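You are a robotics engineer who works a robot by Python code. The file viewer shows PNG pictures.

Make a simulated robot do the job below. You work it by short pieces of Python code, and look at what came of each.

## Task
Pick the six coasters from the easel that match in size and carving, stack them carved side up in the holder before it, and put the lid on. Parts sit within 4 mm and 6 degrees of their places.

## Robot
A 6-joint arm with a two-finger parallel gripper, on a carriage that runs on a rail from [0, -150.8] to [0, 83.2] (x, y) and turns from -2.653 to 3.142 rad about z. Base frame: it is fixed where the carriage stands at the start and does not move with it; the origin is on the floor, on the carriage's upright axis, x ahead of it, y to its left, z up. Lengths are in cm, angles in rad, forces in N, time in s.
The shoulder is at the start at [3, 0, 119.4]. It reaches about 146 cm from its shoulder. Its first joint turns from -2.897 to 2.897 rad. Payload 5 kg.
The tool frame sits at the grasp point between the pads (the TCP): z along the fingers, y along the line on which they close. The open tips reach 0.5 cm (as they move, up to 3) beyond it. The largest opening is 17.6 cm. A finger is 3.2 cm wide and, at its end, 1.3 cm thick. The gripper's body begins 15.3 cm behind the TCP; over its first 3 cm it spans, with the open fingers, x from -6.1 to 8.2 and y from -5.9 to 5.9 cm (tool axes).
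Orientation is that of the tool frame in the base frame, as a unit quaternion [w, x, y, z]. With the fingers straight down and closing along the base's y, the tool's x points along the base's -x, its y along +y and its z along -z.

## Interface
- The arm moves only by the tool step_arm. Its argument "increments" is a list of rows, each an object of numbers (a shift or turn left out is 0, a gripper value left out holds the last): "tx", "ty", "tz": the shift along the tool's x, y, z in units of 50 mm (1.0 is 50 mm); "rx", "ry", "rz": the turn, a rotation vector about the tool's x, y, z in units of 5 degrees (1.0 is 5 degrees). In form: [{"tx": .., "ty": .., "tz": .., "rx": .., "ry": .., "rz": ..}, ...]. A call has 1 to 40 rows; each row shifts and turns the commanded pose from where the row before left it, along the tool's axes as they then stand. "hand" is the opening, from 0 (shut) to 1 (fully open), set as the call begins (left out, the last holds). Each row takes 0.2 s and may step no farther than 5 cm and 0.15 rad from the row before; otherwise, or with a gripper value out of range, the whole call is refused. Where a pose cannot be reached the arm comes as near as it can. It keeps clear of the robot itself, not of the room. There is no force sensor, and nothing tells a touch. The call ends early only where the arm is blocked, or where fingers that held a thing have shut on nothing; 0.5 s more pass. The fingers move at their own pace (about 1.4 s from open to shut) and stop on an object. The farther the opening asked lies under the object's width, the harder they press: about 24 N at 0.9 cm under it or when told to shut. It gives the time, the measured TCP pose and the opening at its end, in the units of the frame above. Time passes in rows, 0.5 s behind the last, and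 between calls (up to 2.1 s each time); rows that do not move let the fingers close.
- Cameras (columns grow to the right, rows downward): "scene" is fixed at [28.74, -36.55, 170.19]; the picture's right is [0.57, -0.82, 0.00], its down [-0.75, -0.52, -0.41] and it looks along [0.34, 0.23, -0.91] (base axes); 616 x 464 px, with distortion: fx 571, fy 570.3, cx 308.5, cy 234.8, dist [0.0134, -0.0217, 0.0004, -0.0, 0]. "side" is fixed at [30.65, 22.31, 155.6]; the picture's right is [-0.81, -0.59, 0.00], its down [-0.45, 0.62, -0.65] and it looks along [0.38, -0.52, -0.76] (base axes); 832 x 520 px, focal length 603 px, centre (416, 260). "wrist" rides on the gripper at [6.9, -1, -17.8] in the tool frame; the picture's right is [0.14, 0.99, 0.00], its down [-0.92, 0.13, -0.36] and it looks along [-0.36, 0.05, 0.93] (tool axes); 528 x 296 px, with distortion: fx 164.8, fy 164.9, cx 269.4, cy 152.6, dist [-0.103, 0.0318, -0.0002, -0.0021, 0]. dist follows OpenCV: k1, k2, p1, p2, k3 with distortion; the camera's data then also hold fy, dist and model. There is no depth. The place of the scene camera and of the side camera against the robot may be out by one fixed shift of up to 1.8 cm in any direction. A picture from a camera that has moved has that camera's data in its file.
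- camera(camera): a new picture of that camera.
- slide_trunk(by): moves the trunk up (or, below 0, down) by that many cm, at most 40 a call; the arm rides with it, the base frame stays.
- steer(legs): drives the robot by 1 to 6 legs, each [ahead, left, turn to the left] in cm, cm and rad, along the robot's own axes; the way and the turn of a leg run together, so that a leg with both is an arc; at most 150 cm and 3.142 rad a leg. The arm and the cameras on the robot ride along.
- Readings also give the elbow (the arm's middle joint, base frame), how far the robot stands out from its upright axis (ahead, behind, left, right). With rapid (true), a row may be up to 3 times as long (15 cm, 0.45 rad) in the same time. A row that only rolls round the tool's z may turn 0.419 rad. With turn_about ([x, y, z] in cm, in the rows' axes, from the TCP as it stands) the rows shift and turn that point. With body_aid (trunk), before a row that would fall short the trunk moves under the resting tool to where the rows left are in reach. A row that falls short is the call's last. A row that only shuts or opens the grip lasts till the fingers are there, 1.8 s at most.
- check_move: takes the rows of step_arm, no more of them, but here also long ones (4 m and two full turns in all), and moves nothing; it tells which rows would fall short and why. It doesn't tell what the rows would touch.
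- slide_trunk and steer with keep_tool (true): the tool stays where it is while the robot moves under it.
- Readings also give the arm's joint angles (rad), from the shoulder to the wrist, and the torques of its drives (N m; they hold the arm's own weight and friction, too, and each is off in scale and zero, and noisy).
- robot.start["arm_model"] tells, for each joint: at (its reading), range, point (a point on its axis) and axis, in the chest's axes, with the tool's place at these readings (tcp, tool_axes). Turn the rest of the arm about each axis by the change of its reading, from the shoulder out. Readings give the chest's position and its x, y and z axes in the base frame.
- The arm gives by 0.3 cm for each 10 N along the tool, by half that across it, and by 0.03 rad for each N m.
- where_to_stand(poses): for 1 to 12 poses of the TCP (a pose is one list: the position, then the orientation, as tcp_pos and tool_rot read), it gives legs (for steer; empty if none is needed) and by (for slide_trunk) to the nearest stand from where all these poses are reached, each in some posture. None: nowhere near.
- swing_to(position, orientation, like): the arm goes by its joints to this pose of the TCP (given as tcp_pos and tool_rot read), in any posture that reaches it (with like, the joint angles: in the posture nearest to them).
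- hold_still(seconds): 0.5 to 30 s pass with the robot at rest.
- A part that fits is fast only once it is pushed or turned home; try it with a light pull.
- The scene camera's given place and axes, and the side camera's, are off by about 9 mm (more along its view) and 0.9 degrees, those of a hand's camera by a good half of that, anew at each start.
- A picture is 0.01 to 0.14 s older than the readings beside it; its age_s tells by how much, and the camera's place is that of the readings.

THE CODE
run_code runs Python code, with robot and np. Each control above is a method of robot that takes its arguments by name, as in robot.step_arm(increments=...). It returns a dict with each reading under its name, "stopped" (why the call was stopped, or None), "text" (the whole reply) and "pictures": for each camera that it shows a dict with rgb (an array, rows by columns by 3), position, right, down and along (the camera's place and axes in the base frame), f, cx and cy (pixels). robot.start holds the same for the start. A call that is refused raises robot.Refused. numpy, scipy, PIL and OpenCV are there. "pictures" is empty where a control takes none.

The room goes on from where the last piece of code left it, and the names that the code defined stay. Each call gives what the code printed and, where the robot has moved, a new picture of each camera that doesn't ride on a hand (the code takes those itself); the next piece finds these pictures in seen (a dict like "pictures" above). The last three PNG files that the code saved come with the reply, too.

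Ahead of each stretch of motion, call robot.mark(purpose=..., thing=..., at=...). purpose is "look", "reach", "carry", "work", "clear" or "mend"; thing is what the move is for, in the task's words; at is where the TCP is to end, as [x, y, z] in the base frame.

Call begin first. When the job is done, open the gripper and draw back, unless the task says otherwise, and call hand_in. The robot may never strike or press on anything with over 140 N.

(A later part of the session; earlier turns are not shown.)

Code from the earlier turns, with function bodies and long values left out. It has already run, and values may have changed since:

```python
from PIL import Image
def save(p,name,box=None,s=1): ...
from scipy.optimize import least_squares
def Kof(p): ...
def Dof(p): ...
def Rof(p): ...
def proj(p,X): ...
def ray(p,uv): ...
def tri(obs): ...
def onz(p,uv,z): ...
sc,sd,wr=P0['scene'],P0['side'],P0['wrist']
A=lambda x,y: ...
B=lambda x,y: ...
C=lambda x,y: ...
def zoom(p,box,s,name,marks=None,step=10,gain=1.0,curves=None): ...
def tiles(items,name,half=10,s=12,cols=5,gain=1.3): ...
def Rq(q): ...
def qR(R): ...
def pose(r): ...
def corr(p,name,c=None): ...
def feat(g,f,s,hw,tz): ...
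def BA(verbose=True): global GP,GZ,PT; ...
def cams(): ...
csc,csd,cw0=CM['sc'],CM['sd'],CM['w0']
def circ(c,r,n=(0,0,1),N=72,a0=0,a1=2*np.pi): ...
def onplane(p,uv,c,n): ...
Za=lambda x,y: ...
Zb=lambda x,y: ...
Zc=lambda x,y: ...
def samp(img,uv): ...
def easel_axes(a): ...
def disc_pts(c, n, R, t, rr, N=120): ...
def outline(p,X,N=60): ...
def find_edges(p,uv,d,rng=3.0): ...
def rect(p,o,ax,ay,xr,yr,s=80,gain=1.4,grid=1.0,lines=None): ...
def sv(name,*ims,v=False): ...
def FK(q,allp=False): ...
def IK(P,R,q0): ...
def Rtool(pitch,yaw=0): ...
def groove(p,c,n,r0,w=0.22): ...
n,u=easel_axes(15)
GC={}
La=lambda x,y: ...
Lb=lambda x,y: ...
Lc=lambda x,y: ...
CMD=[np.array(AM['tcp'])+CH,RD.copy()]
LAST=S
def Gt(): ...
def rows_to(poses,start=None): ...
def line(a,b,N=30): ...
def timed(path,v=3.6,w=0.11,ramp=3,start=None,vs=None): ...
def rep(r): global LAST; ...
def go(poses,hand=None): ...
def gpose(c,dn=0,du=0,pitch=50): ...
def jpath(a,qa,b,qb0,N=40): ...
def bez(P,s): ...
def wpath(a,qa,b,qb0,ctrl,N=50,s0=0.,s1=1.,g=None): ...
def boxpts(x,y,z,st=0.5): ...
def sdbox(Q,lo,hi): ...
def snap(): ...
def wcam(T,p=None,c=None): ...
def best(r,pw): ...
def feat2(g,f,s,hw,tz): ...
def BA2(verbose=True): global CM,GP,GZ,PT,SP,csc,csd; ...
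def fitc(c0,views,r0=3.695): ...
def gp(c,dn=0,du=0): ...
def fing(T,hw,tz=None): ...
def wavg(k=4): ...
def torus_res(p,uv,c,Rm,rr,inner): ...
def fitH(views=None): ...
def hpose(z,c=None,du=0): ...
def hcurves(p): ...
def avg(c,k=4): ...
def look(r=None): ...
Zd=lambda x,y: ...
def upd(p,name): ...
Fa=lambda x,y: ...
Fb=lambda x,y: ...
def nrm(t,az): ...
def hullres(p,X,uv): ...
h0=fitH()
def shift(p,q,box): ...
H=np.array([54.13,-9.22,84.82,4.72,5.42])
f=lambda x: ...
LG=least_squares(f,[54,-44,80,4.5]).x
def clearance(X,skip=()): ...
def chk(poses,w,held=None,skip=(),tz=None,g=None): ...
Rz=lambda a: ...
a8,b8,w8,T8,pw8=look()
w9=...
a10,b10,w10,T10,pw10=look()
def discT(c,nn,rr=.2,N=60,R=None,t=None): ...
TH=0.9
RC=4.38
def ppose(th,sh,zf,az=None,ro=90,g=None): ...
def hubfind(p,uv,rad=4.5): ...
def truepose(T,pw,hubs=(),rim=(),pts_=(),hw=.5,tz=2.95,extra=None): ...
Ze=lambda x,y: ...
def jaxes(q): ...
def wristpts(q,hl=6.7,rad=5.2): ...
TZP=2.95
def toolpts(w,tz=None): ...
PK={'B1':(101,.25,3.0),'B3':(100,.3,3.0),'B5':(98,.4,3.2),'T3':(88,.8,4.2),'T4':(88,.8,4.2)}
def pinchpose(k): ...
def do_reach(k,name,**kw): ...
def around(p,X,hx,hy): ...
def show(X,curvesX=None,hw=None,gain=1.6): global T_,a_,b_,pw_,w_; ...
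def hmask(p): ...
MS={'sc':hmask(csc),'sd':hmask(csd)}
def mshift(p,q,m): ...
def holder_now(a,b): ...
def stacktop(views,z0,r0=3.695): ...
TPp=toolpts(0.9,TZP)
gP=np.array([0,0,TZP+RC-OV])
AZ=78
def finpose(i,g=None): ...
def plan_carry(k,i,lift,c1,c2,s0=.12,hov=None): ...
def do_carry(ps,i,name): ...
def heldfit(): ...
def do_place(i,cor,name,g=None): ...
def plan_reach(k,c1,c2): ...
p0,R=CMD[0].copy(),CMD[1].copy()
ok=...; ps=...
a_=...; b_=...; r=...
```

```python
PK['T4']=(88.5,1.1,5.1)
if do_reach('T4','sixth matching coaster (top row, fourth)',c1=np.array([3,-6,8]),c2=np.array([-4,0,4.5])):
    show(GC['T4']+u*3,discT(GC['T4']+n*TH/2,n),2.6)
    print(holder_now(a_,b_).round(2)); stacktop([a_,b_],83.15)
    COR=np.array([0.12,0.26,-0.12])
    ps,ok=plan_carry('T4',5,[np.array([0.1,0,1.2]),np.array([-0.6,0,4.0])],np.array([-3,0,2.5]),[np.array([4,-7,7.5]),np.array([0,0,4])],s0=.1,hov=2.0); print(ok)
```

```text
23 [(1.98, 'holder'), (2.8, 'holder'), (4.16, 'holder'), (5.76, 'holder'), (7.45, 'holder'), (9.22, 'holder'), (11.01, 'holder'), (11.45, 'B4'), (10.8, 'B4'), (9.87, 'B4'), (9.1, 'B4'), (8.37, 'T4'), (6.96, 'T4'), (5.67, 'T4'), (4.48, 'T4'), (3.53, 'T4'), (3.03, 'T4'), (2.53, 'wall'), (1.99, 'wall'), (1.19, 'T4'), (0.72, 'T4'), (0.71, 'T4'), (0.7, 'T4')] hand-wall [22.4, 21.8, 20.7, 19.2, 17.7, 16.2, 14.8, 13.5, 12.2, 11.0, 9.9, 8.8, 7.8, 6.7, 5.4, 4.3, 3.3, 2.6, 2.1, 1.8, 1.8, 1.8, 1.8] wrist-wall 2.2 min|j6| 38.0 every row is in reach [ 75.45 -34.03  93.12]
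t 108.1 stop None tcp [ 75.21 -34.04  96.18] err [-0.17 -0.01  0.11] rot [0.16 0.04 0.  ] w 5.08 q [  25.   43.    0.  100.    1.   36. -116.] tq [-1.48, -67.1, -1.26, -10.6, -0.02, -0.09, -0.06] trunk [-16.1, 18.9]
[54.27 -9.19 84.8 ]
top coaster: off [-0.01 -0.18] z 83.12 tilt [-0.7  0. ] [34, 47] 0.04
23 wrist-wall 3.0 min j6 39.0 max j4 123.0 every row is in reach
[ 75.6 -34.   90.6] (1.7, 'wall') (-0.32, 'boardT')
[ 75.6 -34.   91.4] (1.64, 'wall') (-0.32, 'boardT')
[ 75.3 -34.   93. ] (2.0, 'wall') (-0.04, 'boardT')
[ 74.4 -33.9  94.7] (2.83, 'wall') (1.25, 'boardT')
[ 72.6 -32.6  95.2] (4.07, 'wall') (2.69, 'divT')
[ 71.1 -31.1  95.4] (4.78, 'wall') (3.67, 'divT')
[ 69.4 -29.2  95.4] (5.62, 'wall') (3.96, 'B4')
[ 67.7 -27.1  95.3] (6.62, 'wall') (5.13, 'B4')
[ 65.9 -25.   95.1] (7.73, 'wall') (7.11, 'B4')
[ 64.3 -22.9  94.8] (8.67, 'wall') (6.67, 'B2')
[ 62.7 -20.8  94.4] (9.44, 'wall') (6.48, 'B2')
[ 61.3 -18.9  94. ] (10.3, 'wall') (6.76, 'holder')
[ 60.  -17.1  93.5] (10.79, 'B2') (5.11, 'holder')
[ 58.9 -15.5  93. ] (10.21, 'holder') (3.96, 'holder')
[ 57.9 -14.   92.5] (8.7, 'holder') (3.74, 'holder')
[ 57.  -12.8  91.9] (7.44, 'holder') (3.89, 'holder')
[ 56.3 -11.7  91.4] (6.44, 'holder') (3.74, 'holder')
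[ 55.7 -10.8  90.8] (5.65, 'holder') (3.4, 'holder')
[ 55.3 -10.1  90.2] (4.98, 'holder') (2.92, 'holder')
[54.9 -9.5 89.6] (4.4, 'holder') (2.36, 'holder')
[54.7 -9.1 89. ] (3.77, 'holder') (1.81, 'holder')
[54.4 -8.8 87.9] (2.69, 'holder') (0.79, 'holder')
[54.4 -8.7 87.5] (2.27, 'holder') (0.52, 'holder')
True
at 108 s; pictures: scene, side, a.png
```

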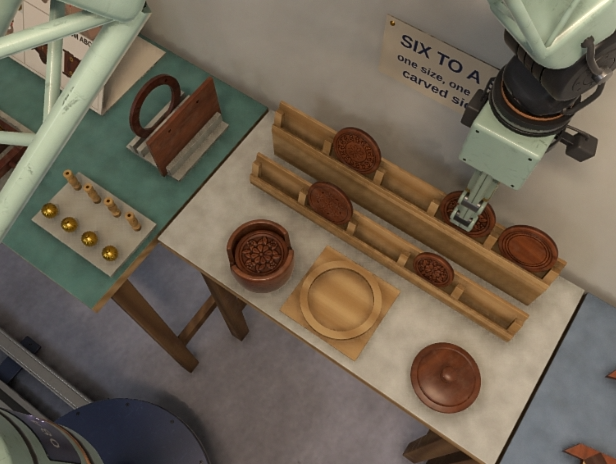

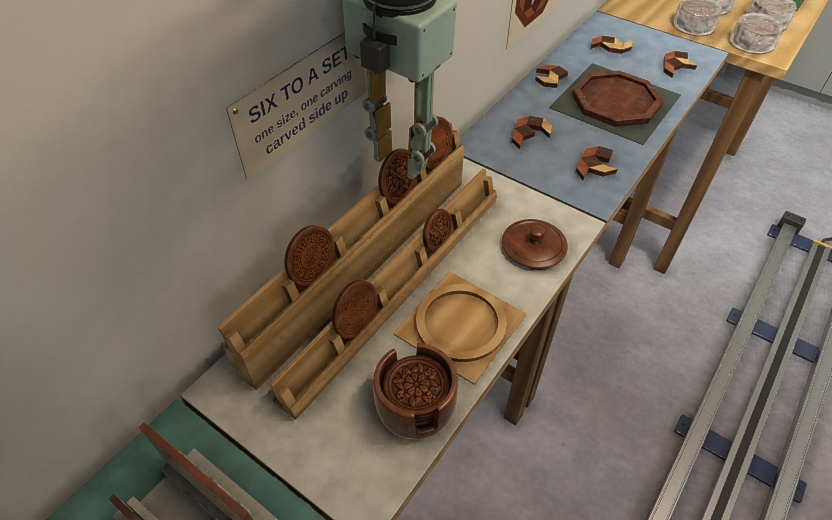

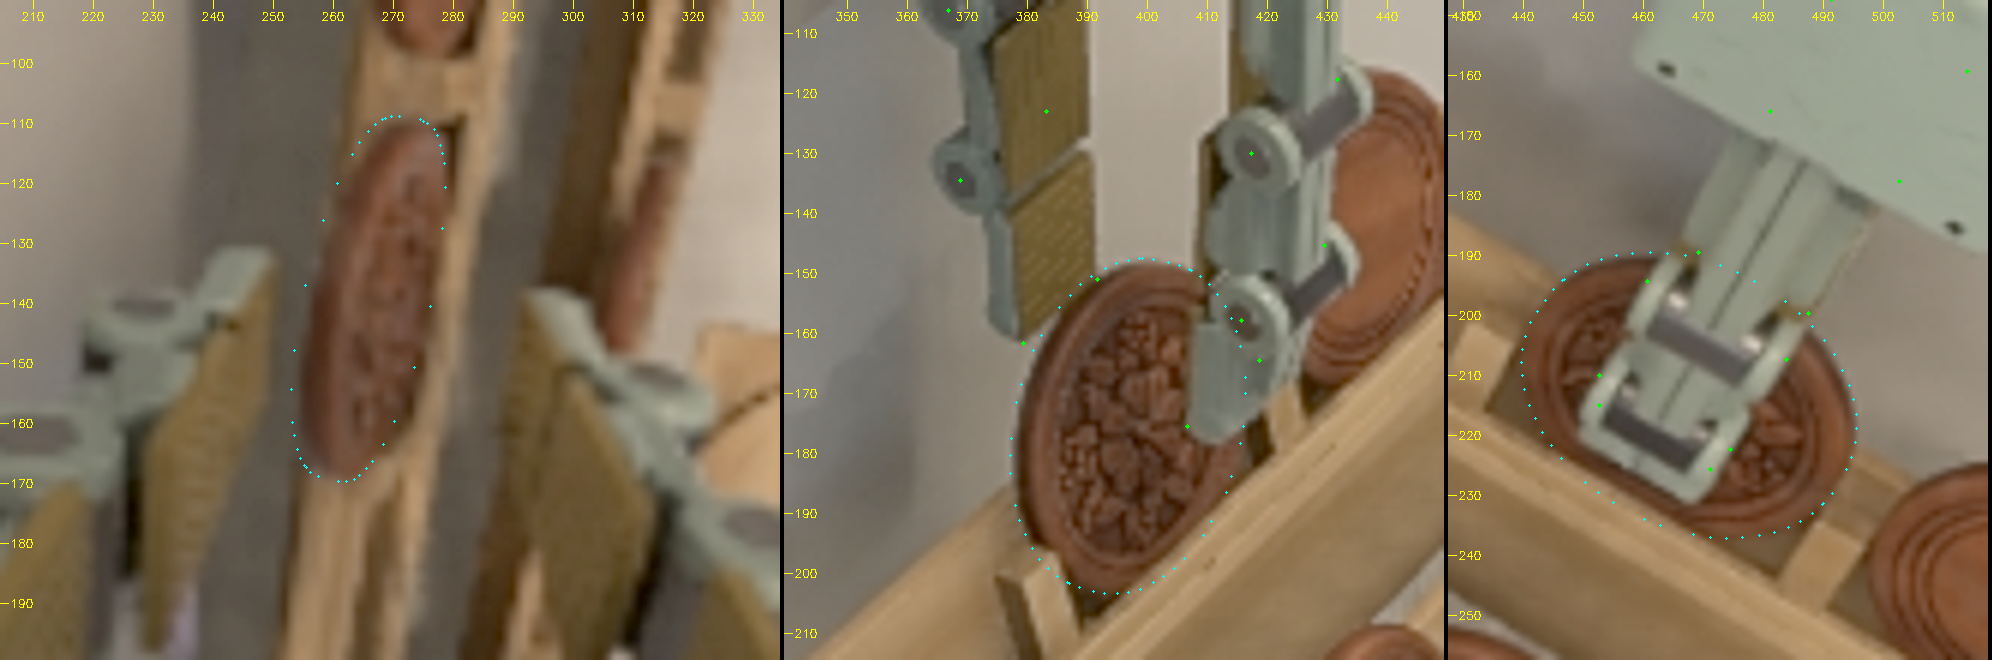

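```python
if do_carry(ps,5,'sixth matching coaster, carved side up, into the holder'):
    a_,b_,w_,T_,pw_=look(); dd=heldfit()
    P,R=finpose(5); print(clearance(P+TPp@R.T),clearance(P-R[:,2]*4+TPp@R.T),clearance(P+TPp[TPp[:,2]<-10]@R.T))
    sv('b.png',np.array(Image.open('a.png'))[:,:1380])
```

```text
t 109.0 stop None tcp [ 74.99 -34.01  96.03] err [-0.39  0.02 -0.04] rot [0.08 0.61 0.  ] w 0.99 q [  25.   43.    0.  100.    1.   36. -116.] tq [-3.28, -68.07, -1.56, -16.85, 0.57, -1.16, -0.29] trunk [-16.1, 18.9]
t 114.0 stop None tcp [ 53.11 -13.79  90.  ] err [-0.25 -0.02 -0.03] rot [-0.12  0.19 -0.2 ] w 0.88 q [ 44.  56.   0. 123.  57.  64. -89.] tq [-0.96, -66.12, -1.18, 2.87, 0.02, 3.16, -0.26] trunk [-16.1, 18.9]
held true-cmd [-0.06 -0.22  0.09] [8, 36] 0.68
(0.37, 'holder') (2.35, 'holder') (10.28, 'plate')
at 114 s; pictures: scene, side, b.png
```

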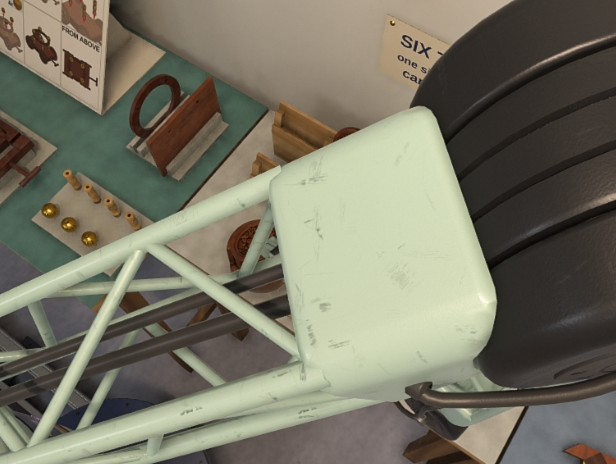

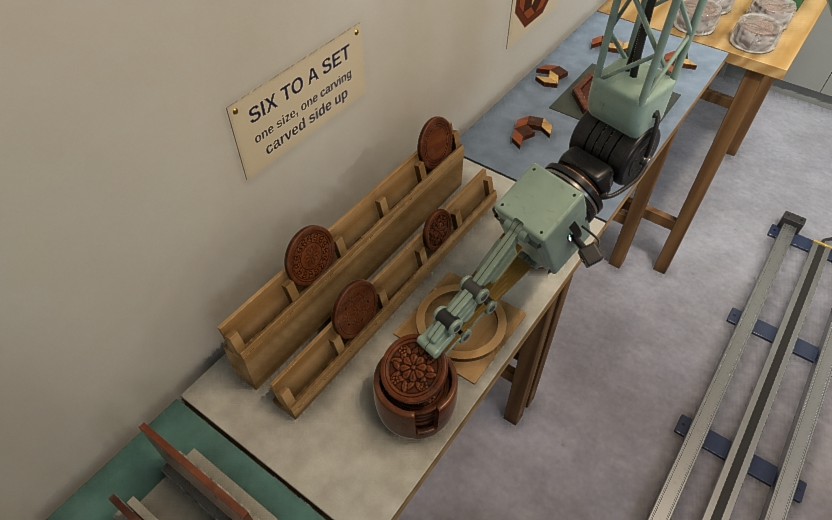

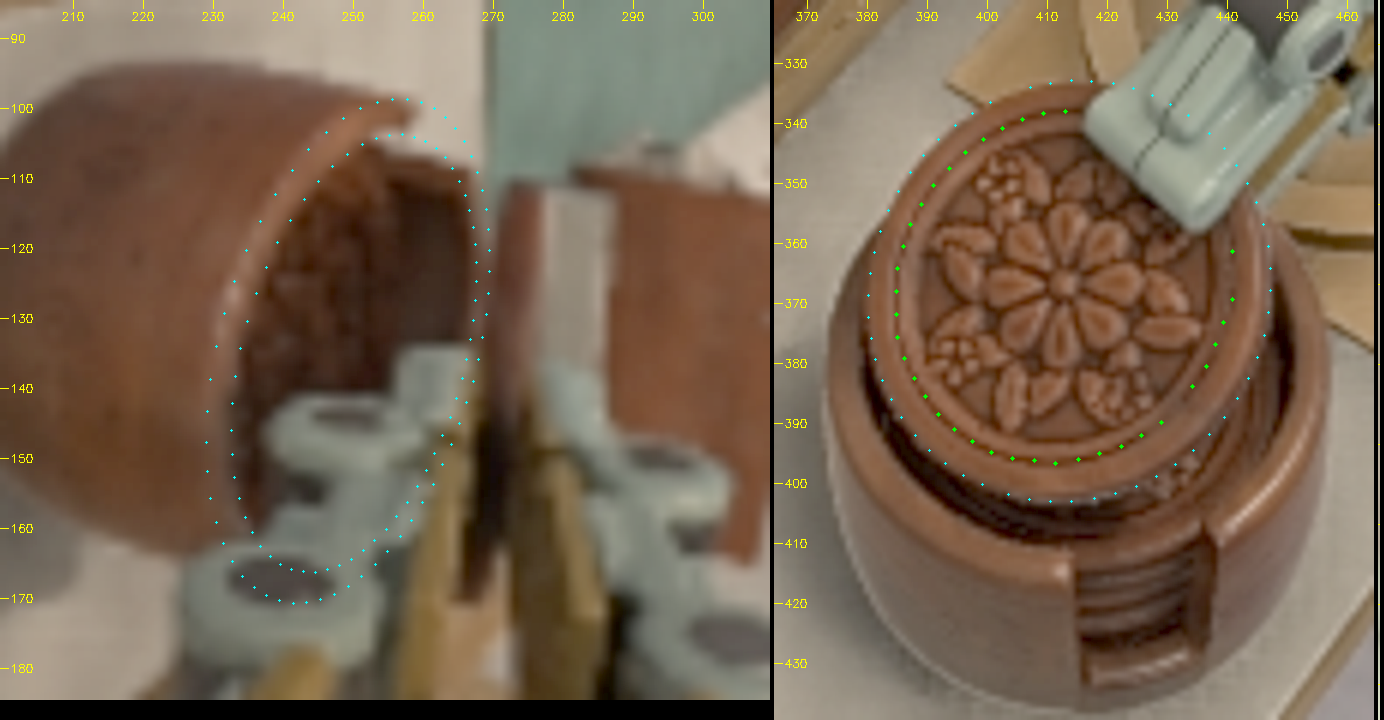

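```python
x=do_place(5,np.array([0.07,0.27,-0.15]),'sixth coaster in the holder')
ims=[]
for p in(w9,w10,csd):
    d=np.r_[LG[:2]-p['position'][:2],0];d/=np.linalg.norm(d)
    ims.append(rect(p,np.r_[LG[:2],0],np.cross(d,[0,0,1]),(0,0,1),(-6.5,6.5),(77,83.5),s=70,gain=1.5,grid=1))
    print(p['position'].round(1))
sv('b.png',*ims,v=True)
sv('c.png',zoom(w8,(255,170,340,260),9,None,gain=1.7,curves=[proj(w8,circ(LG[:3],4.53)),proj(w8,circ([LG[0],LG[1],82],1.1,N=24))]),zoom(csd,(492,205,580,280),9,None,gain=1.5,curves=[proj(csd,circ(LG[:3],4.53)),proj(csd,circ([LG[0],LG[1],82],1.1,N=24))]))
```

```text
t 115.2 stop None tcp [ 53.32 -13.66  88.1 ] err [0.01 0.1  0.1 ] rot [-0.12  0.19 -0.2 ] w 0.88 q [ 44.  58.   0. 122.  58.  64. -90.] tq [-0.91, -64.57, -1.17, 3.06, 0.01, 3.02, -0.48] trunk [-16.1, 18.9]
t 117.3 stop None tcp [ 52.42 -17.24  90.01] err [-0.15 -0.03  0.13] rot [-0.11  0.23 -0.05] w 1.41 q [ 47.  57.   0. 121.  54.  65. -87.] tq [0.79, -63.79, -1.19, 1.87, 0.08, 3.02, -0.26] trunk [-16.1, 18.9]
top coaster: off [ 0.45 -0.25] z 82.97 tilt [-3.1 -0.7] [18] 0.05
[ 23.8 -44.2  79.3]
[ 26.6 -43.9  85.4]
[ 31.5  22.2 154. ]
at 117 s; pictures: scene, side, a.png, b.png, c.png
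```

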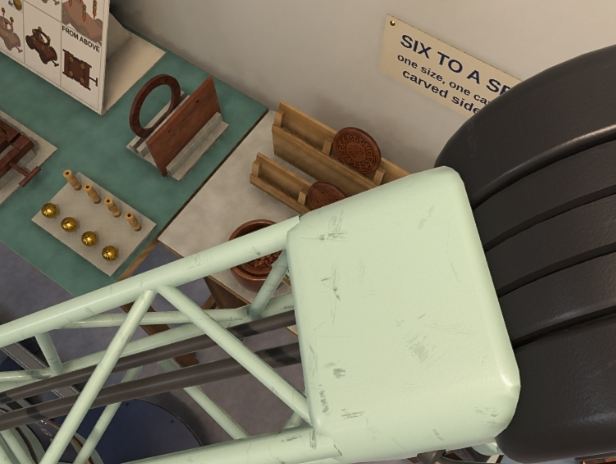

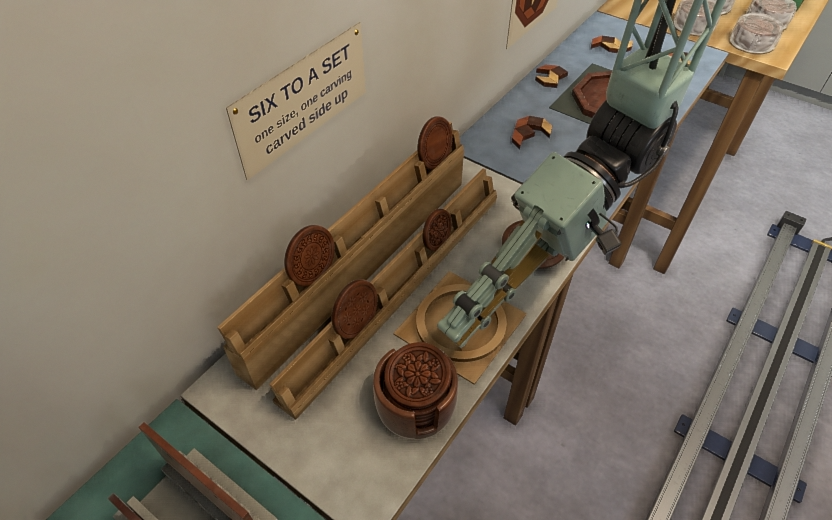

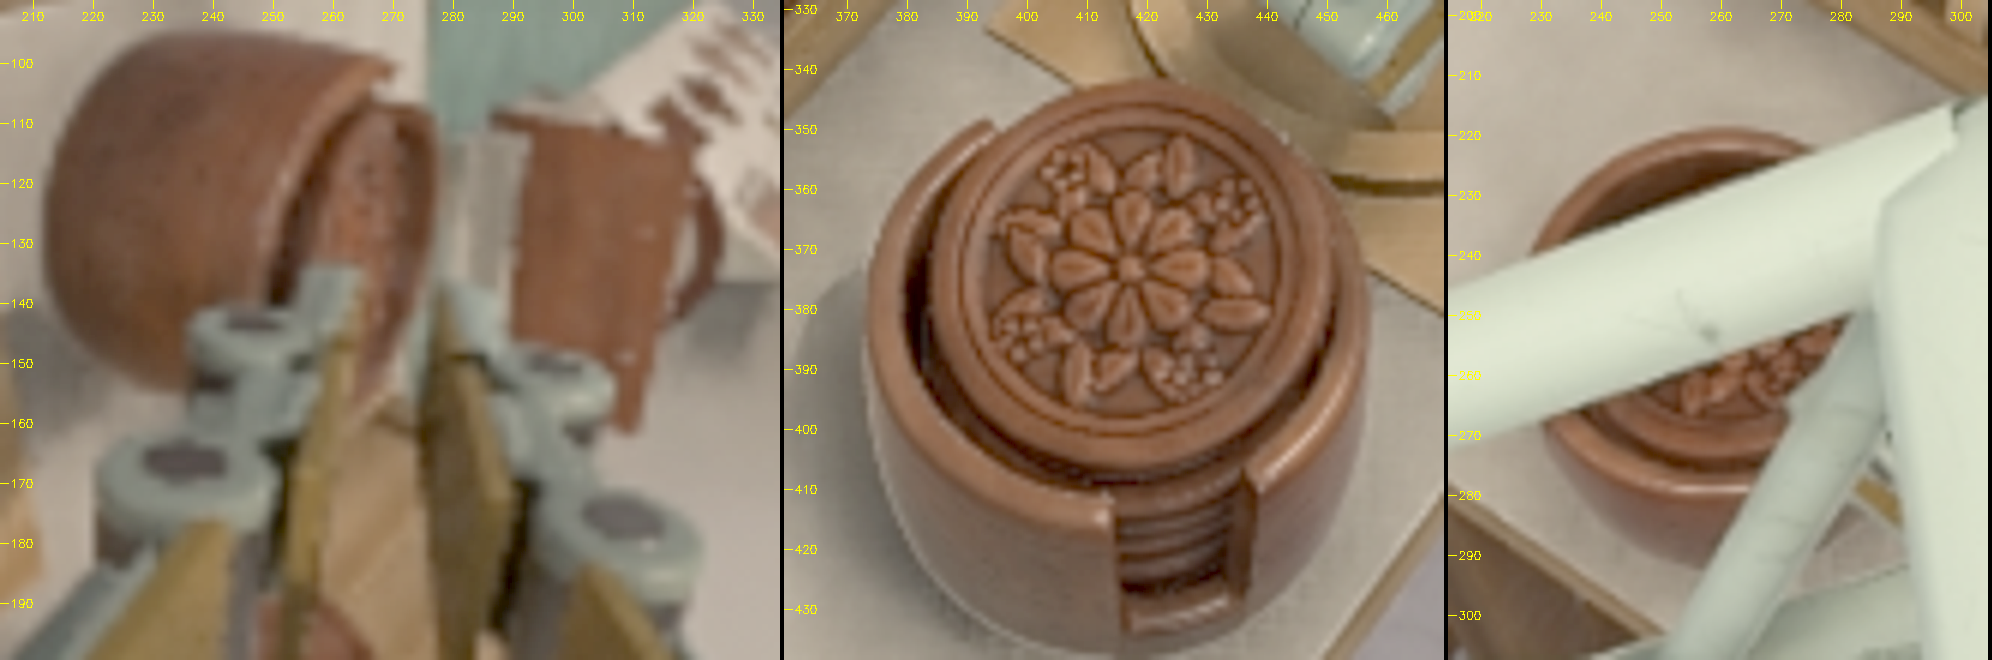

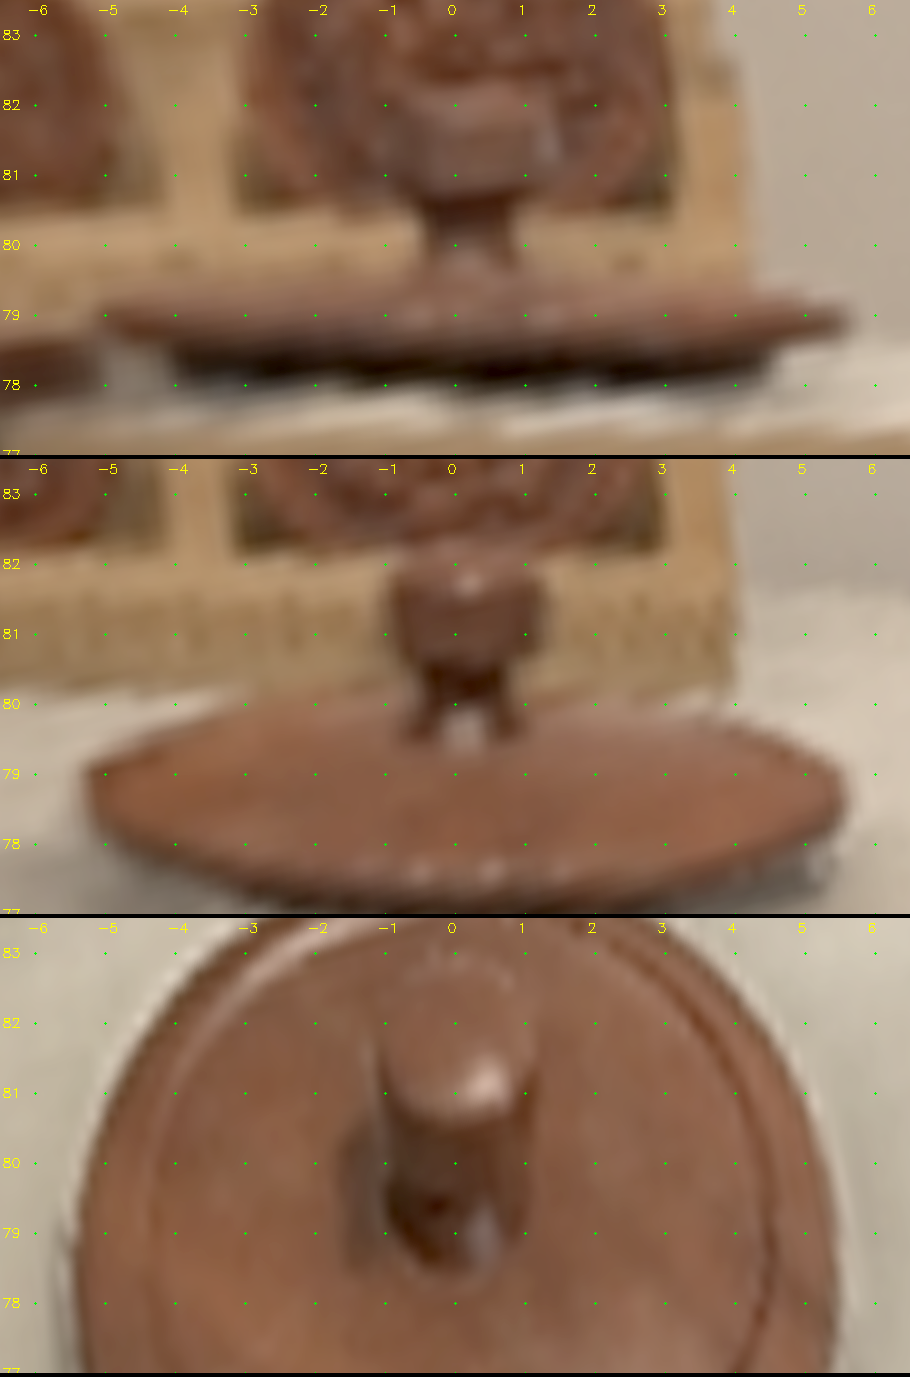

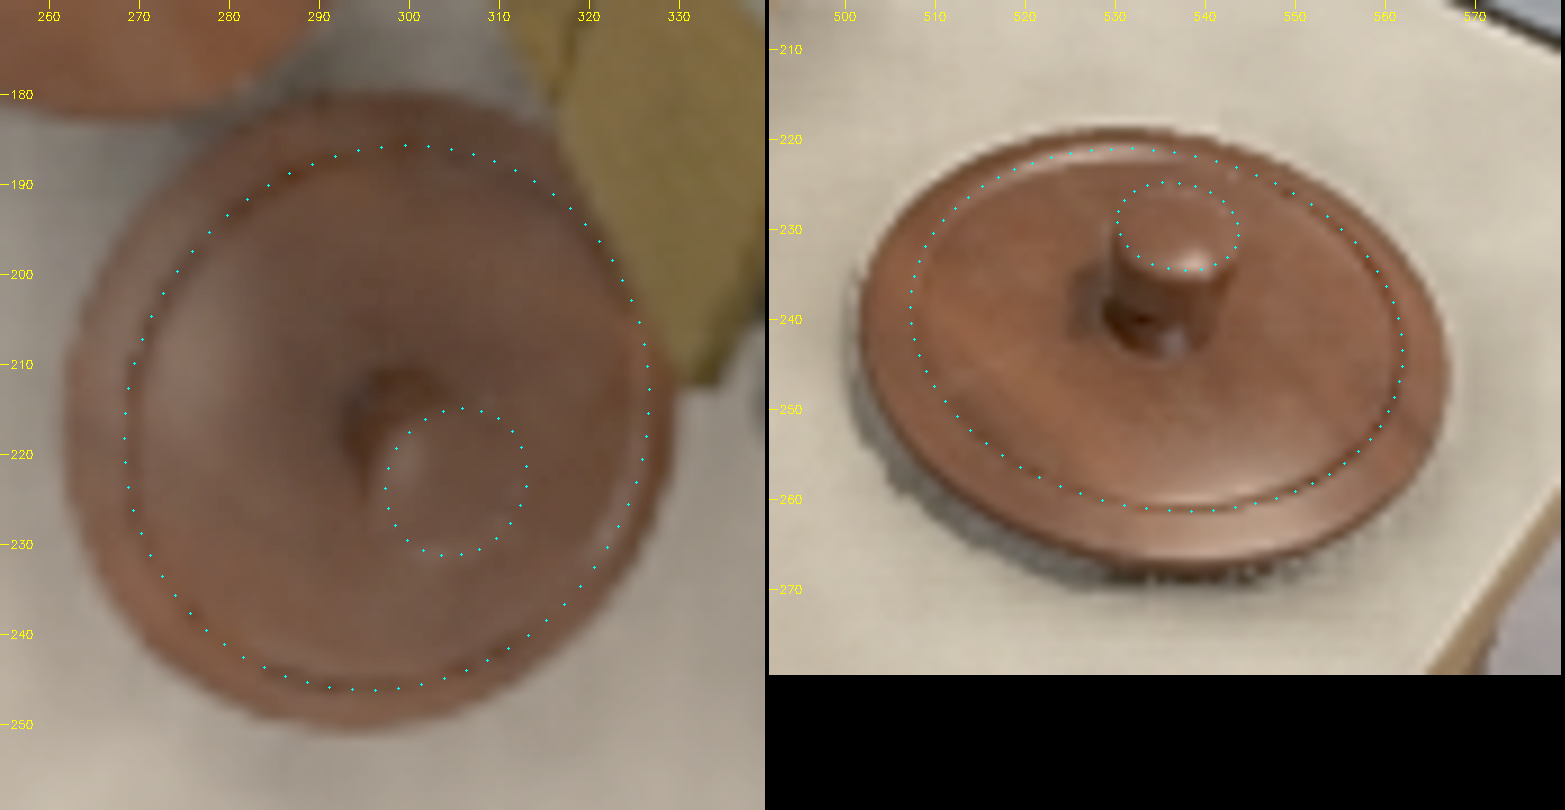

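```python
Sa=lambda x,y:(360+(x-784)/6-.5,329+y/6-.5)
print(around(b_,np.r_[H[:2],83],55,55))
dA=np.array([np.cos(np.radians(AZ)),np.sin(np.radians(AZ)),0])
def cmodel(x):
    nn=nrm(x[2],x[3]); t=np.radians(x[2]); c=np.array([x[0],x[1],83.2+(RC-.1)*np.sin(t)+TH/2*np.cos(t)]); return c,nn
x=np.array([H[0]-.1,H[1]-.7,13,78.])
for itn in range(4):
    c,nn=cmodel(x); e=groove(b_,c+nn*.39,nn,3.695,.3)
    def f(x):
        c,nn=cmodel(x); c=c+nn*.39; return np.linalg.norm(onplane(b_,e,c,nn)-c,axis=1)-3.7
    o=least_squares(f,x,loss='soft_l1',f_scale=.04);x=o.x
c6,n6=cmodel(x);print(x.round(2),(c6-np.r_[H[:2],0]).round(2),len(e),np.std(o.fun).round(3))
X6=discT(c6,n6,.2,120); i=np.argmin(X6@dA); print('rear edge r,z',(-(X6[i]-H[:3])@dA).round(2),X6[i,2].round(2),'top z',X6[:,2].max().round(2),'far edge',((X6-H[:3])@dA).max().round(2))
print('holder shift px',mshift(sd,b_,MS['sd'])-(proj(csd,H[:3])[0]-proj(csd,h0[:3])[0]))
sv('a.png',zoom(b_,(365,300,500,445),7,None,gain=1.6,curves=[outline(b_,X6)[0]],marks=list(e)+list(proj(b_,fing(CMD,.75,TZP)))),zoom(wcam(CMD,pw_),(205,90,300,175),8,None,gain=1.6,curves=[outline(wcam(CMD,pw_),X6)[0]]+hcurves(wcam(CMD,pw_))))
```

```text
(360, 329, 470, 439)
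[54.38 -9.85 14.22 81.45] [ 0.11 -0.67 84.69] 45 0.015
rear edge r,z 4.94 85.44 top z 86.15 far edge 3.68
holder shift px [-0.05086455  0.04216306]
at 117 s; pictures: a.png
```

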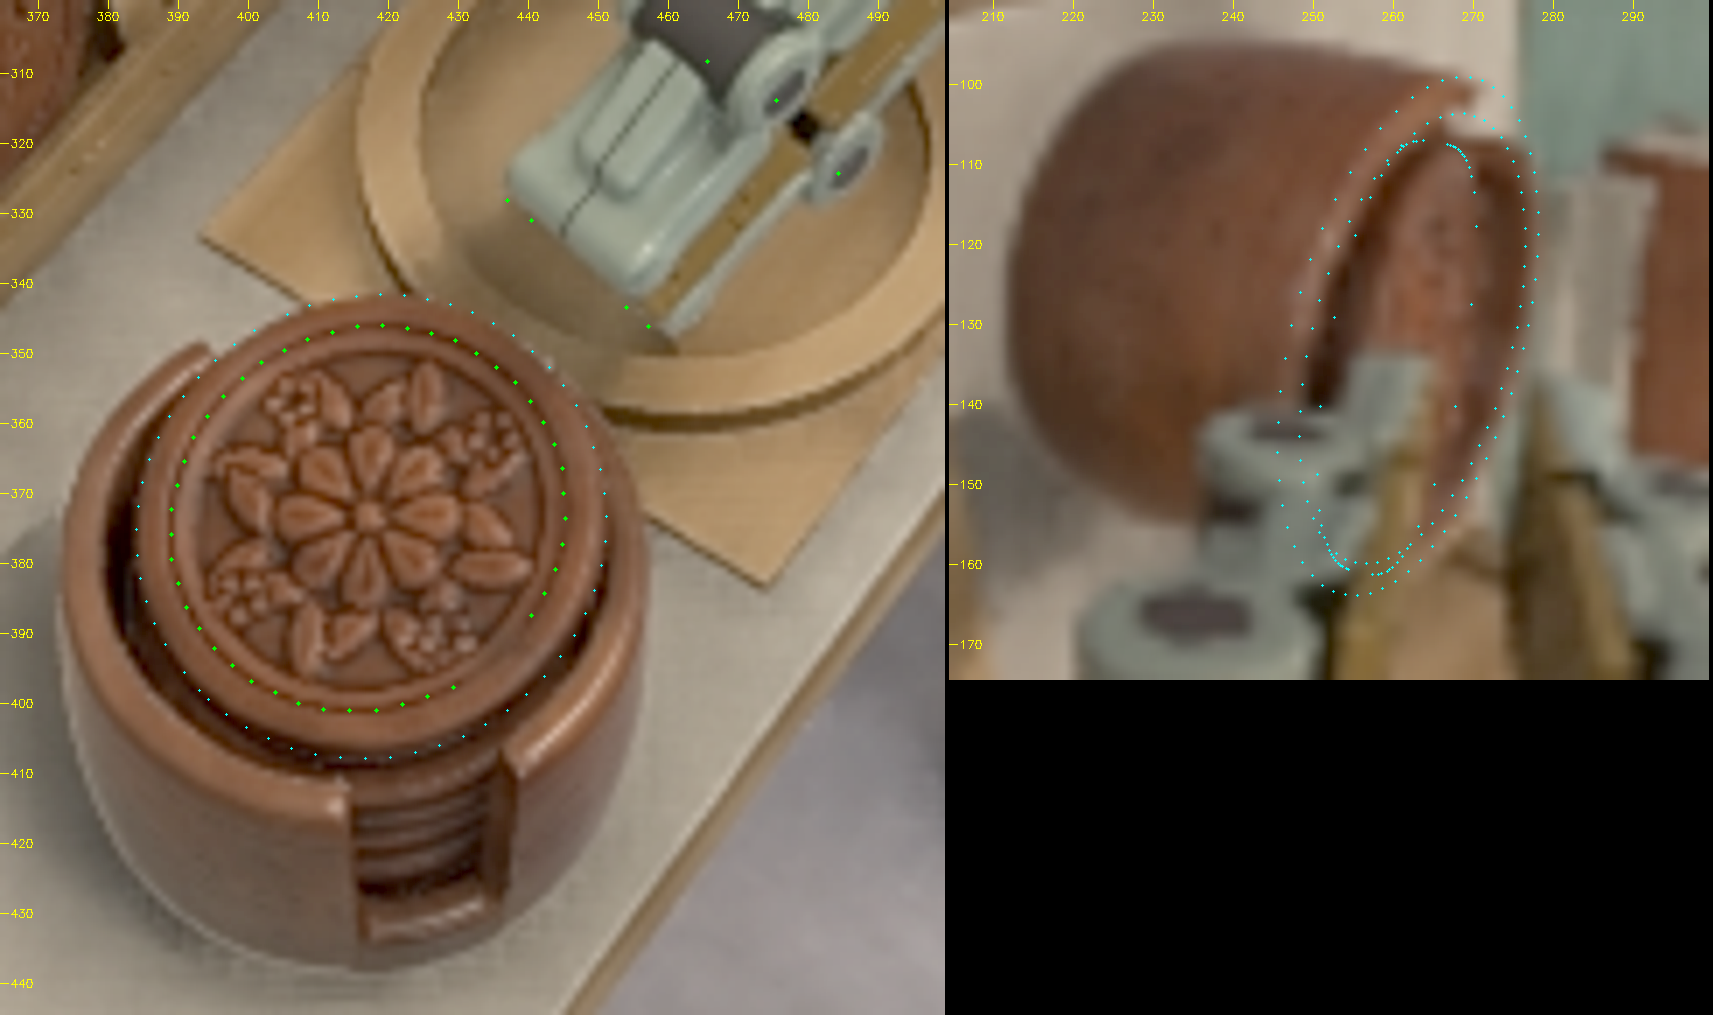

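```python
R=CMD[1].copy(); gC=np.array([0,-1.32,TZP-.62]); E_=np.array([-.07,-.15,.1])
side_=np.cross([0,0,1],dA)
def cp(rn,z): return (np.r_[H[:2],z]-dA*(rn+.62)-side_*0.45-R@gC-E_,R)
a=cp(5.75,86.35);b=cp(5.2,86.03);c=cp(4.33,86.0)
TPn=toolpts(1.4,TZP)
print([clearance(P+E_+TPn@R.T) for P,_ in(a,b,c)])
robot.mark(purpose='mend',thing='sixth coaster: nudge its edge off the holder rim',at=list(map(float,c[0])))
r=go(timed(line(CMD,a,5)+line(a,b,5)+line(b,c,5),vs=[.9]*5+[.5]*5+[.25]*5,ramp=2))
show(np.r_[H[:2],83],gain=1.7); x=stacktop([b_],84.02)
print('holder shift px',mshift(sd,b_,MS['sd'])-(proj(csd,H[:3])[0]-proj(csd,h0[:3])[0]))
```

```text
[(0.82, 'holder'), (0.19, 'holder'), (-0.01, 'holder')]
t 119.4 stop None tcp [ 53.31 -15.52  88.15] err [-0.12 -0.07  0.04] rot [-0.11  0.23 -0.05] w 1.41 q [ 45.  58.   0. 121.  56.  64. -89.] tq [-0.78, -63.76, -0.94, 1.57, 0.46, 3.16, -0.21] trunk [-16.1, 18.9]
top coaster: off [ 0.27 -0.25] z 84.11 tilt [-1.   1.3] [37] 0.046
holder shift px [-0.07531936  0.12506511]
at 120 s; pictures: scene, side, a.png
```

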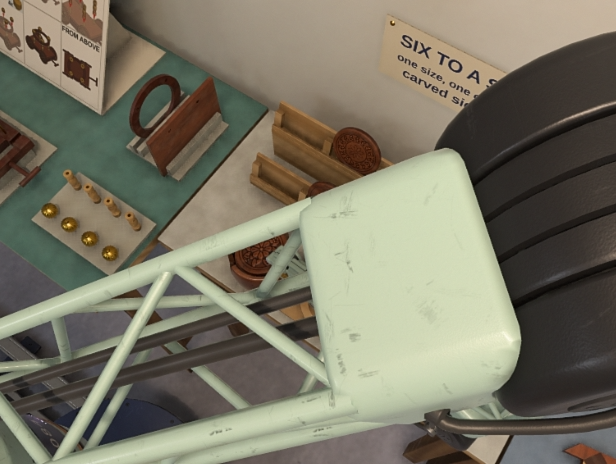

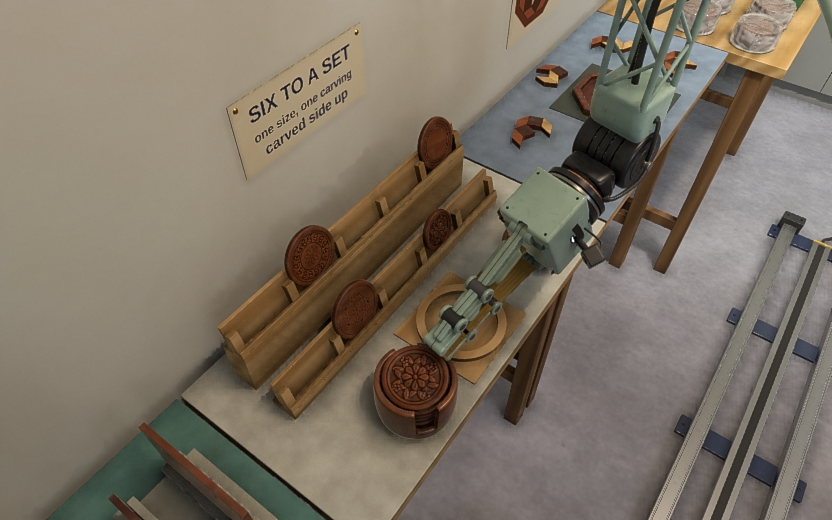

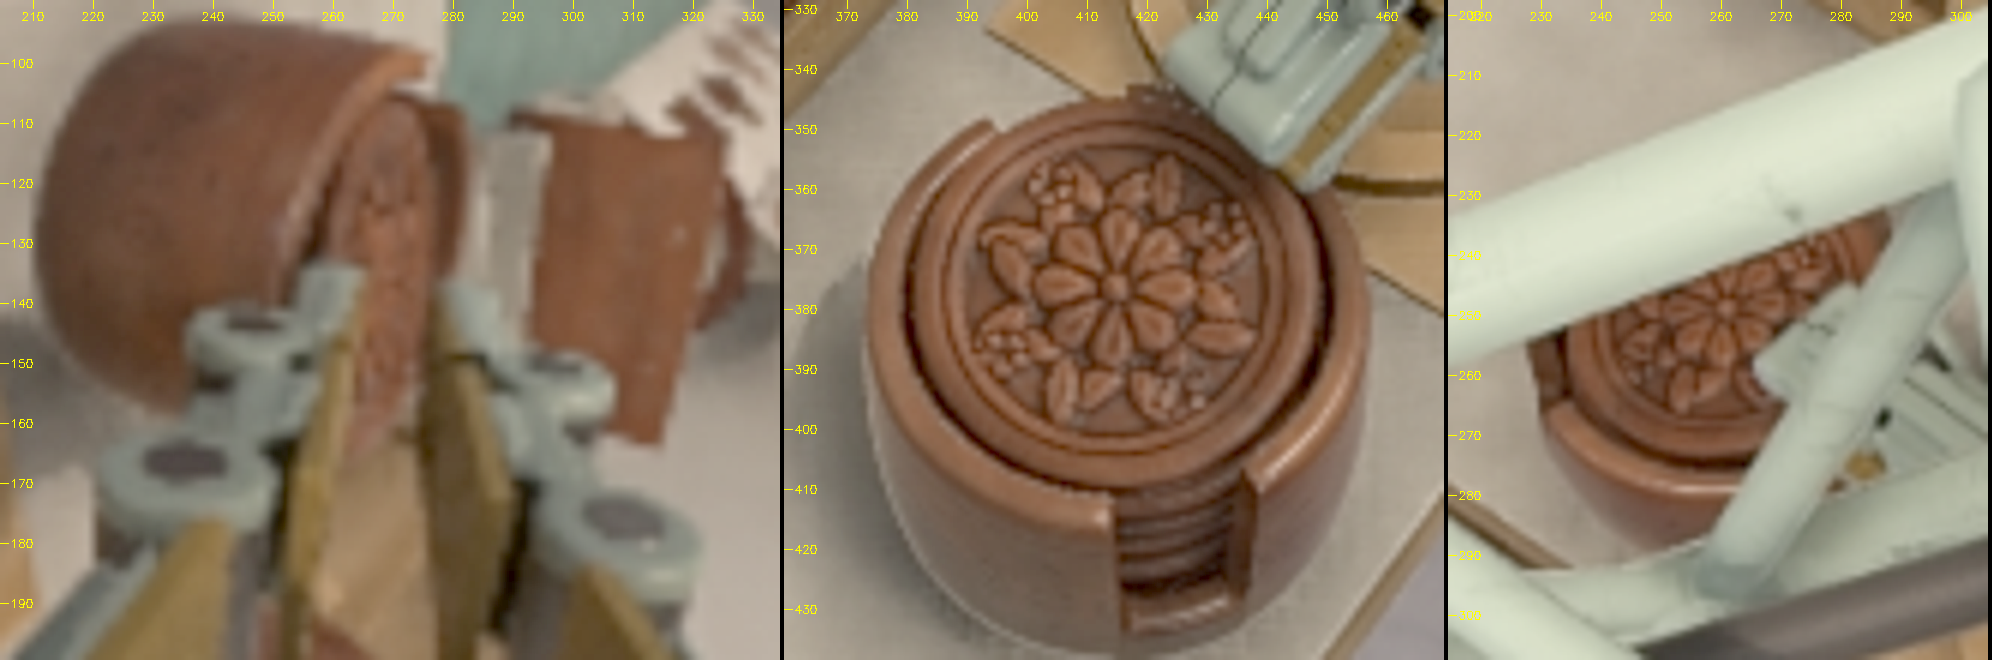

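```python
def fit6(x0):
    x=np.array(x0,float)
    for itn in range(5):
        c,nn=cmodel(x); es=[groove(p,c+nn*.39,nn,3.695,.25) for p in(a_,b_)]
        def f(x):
            c,nn=cmodel(x); c=c+nn*.39; return np.concatenate([np.linalg.norm(onplane(p,e,c,nn)-c,axis=1)-3.7 for p,e in zip((a_,b_),es) if len(e)])
        o=least_squares(f,x,loss='cauchy',f_scale=.03);x=o.x
    c,nn=cmodel(x);print(x.round(2),(c-np.r_[H[:2],0]).round(2),[len(e) for e in es],np.median(np.abs(o.fun)).round(3));return c,nn,es
bx=around(a_,np.r_[H[:2],83],45,55)
print(tri([(csc,(bx[0]+(1725-1448)/6-.5,bx[1]+307/6-.5)),(csd,Sa(1117,287))]))
fit6([H[0]+.15,H[1]-.2,1,80]); c6,n6,es=fit6([H[0]+.15,H[1]-.2,13,80]); X6=discT(c6,n6,.2,120)
i=np.argmin(X6@dA); print('rear edge r,z',(-(X6[i]-H[:3])@dA).round(2),X6[i,2].round(2),'top z',X6[:,2].max().round(2),'far edge',((X6-H[:3])@dA).max().round(2),'max r',np.hypot(*(X6[:,:2]-H[:2]).T).max().round(2))
sv('a.png',zoom(b_,(365,325,475,445),8,None,gain=1.6,curves=[outline(b_,X6)[0]],marks=list(es[1])),zoom(a_,(220,215,305,295),9,None,gain=1.6,curves=[outline(a_,X6)[0]],marks=list(es[0])))
zoom(wcam(CMD,pw_),(225,90,300,175),12,'b.png',gain=1.6)
```

```text
(array([54.43267022, -9.34897535, 84.77958826]), [array([-0.1,  0.2]), array([-0.2, -0.2])])
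[ 54.56  -9.4    1.67 173.28] [ 0.29 -0.21 83.77] [11, 38] 0.03
[ 54.47  -9.41  10.45 109.33] [ 0.2  -0.22 84.42] [14, 47] 0.025
rear edge r,z 4.54 84.84 top z 85.62 far edge 4.19 max r 4.67
at 120 s; pictures: a.png, b.png
```

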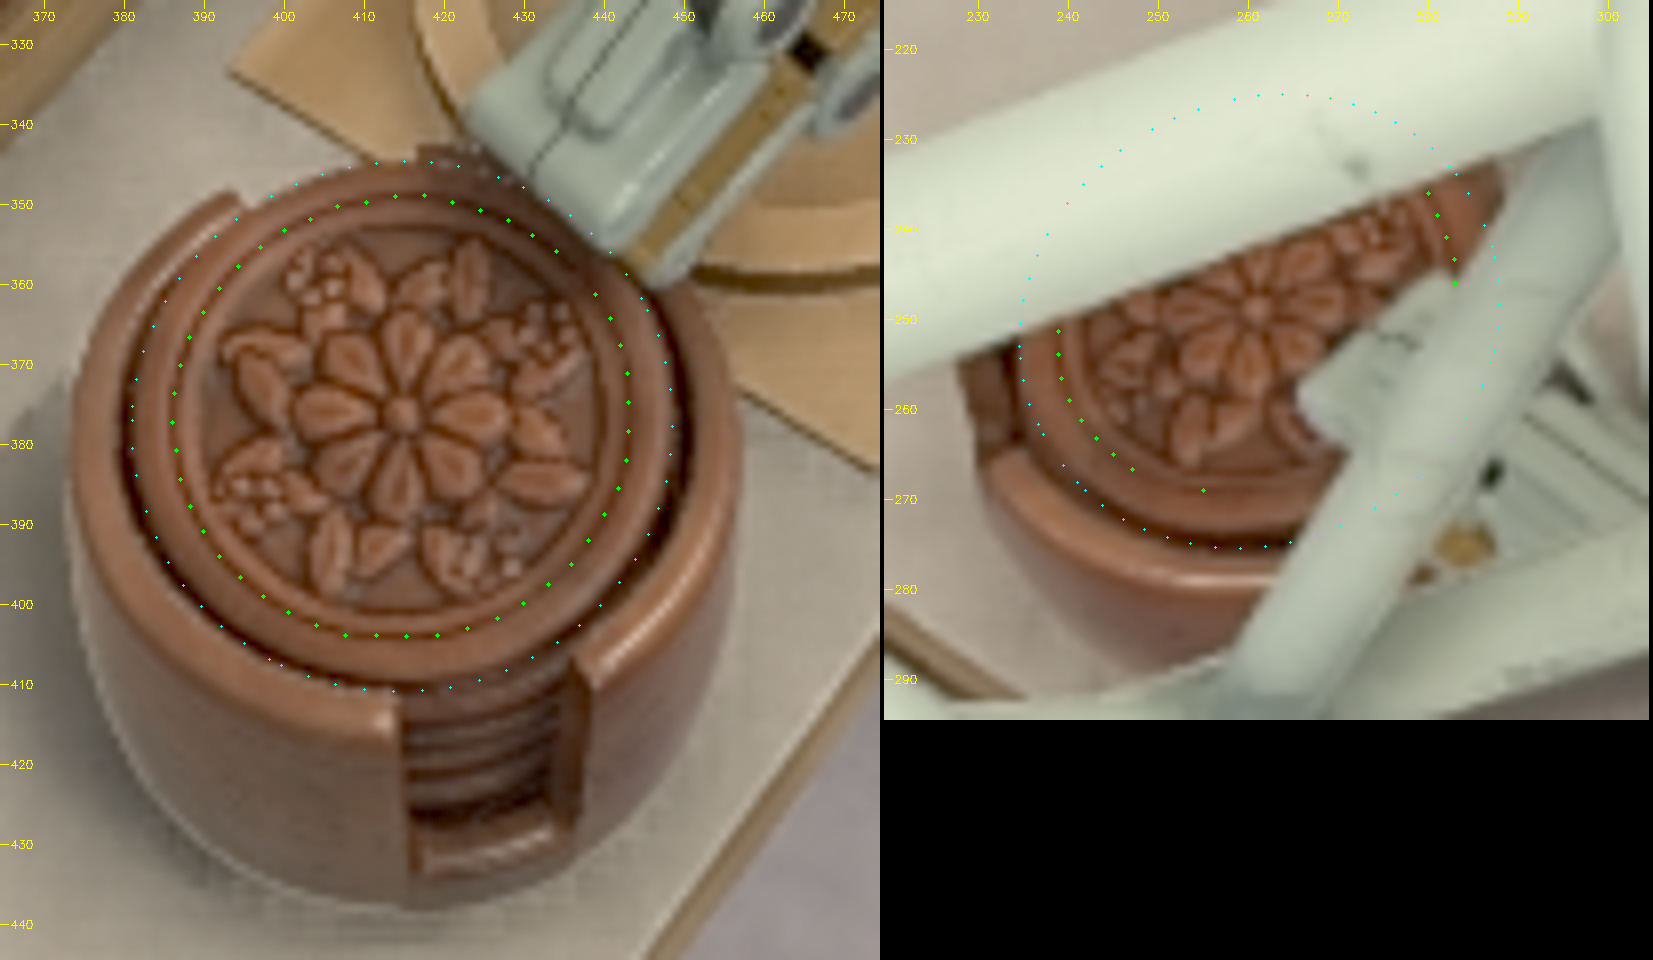

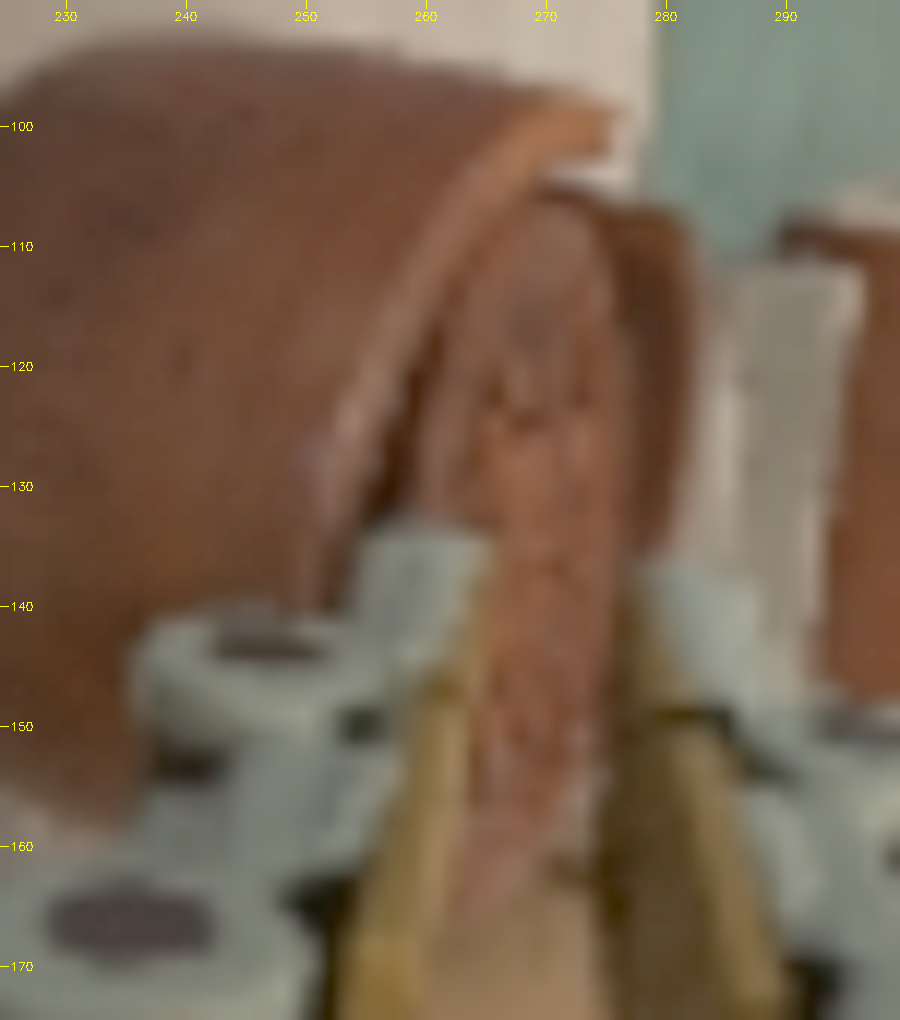

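```python
Rn=Rtool(48,88)@Rz(90); n6=nrm(11.5,105); c6=np.array([54.45,-9.40,84.52])
def cq(dx,dy,gap):
    p=np.array([H[0]+dx,H[1]+dy,86.]); ends=[p+Rn[:,0]*s for s in(-1.45,1.45)]
    h=min((e-c6)@n6 for e in ends)-TH/2-.62; p[2]+=(gap-h)/n6[2]; print('tip bottom z',(p[2]-.62).round(2)); return (p-Rn@gC-E_,Rn)
a=cq(0.85,-3.65,0.55); b=cq(0.6,-3.25,0.1); c=cq(0.2,-2.6,-0.4)
m=(CMD[0]+[0,0,.6],CMD[1])
path=line(CMD,m,4)+wpath(m,LAST['joint angles'],a,LAST['joint angles'],[(m[0]+m[1]@gC+a[0]+Rn@gC)/2+[0,0,.5]],N=20,g=gC)[0]+line(a,b,4)+line(b,c,6)
ps=timed(path,vs=[.7]*4+[1]*20+[.35]*4+[.25]*6,w=.1,ramp=2)
cl=[clearance(P+E_+TPn@R.T)[0] for P,R in ps];print(len(ps),cl)
if min(cl)>0.05:
    robot.mark(purpose='mend',thing='sixth coaster: stroke its high side down flat in the holder',at=list(map(float,c[0])))
    r=go(ps); show(np.r_[H[:2],83],gain=1.7); x=stacktop([b_],84.02)
    print('holder shift px',mshift(sd,b_,MS['sd'])-(proj(csd,H[:3])[0]-proj(csd,h0[:3])[0]))
```

```text
tip bottom z 86.35
tip bottom z 85.8
tip bottom z 85.14
13 [0.23, 0.68, 0.89, 1.03, 1.07, 1.0, 0.89, 0.87, 0.92, 0.89, 0.84, 0.79, 0.77]
t 122.4 stop None tcp [ 54.42 -12.2   88.39] err [-0.1   0.01  0.12] rot [-0.16  0.12  0.08] w 1.41 q [ 34.  48.   0. 125.  52.  46. -82.] tq [0.12, -59.55, -1.8, -1.36, 0.65, 2.12, -0.19] trunk [-16.1, 18.9]
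top coaster: off [ 0.13 -0.17] z 83.97 tilt [0.4 0.7] [36] 0.02
holder shift px [-0.07262308  0.02787333]
at 122 s; pictures: scene, side, a.png
```

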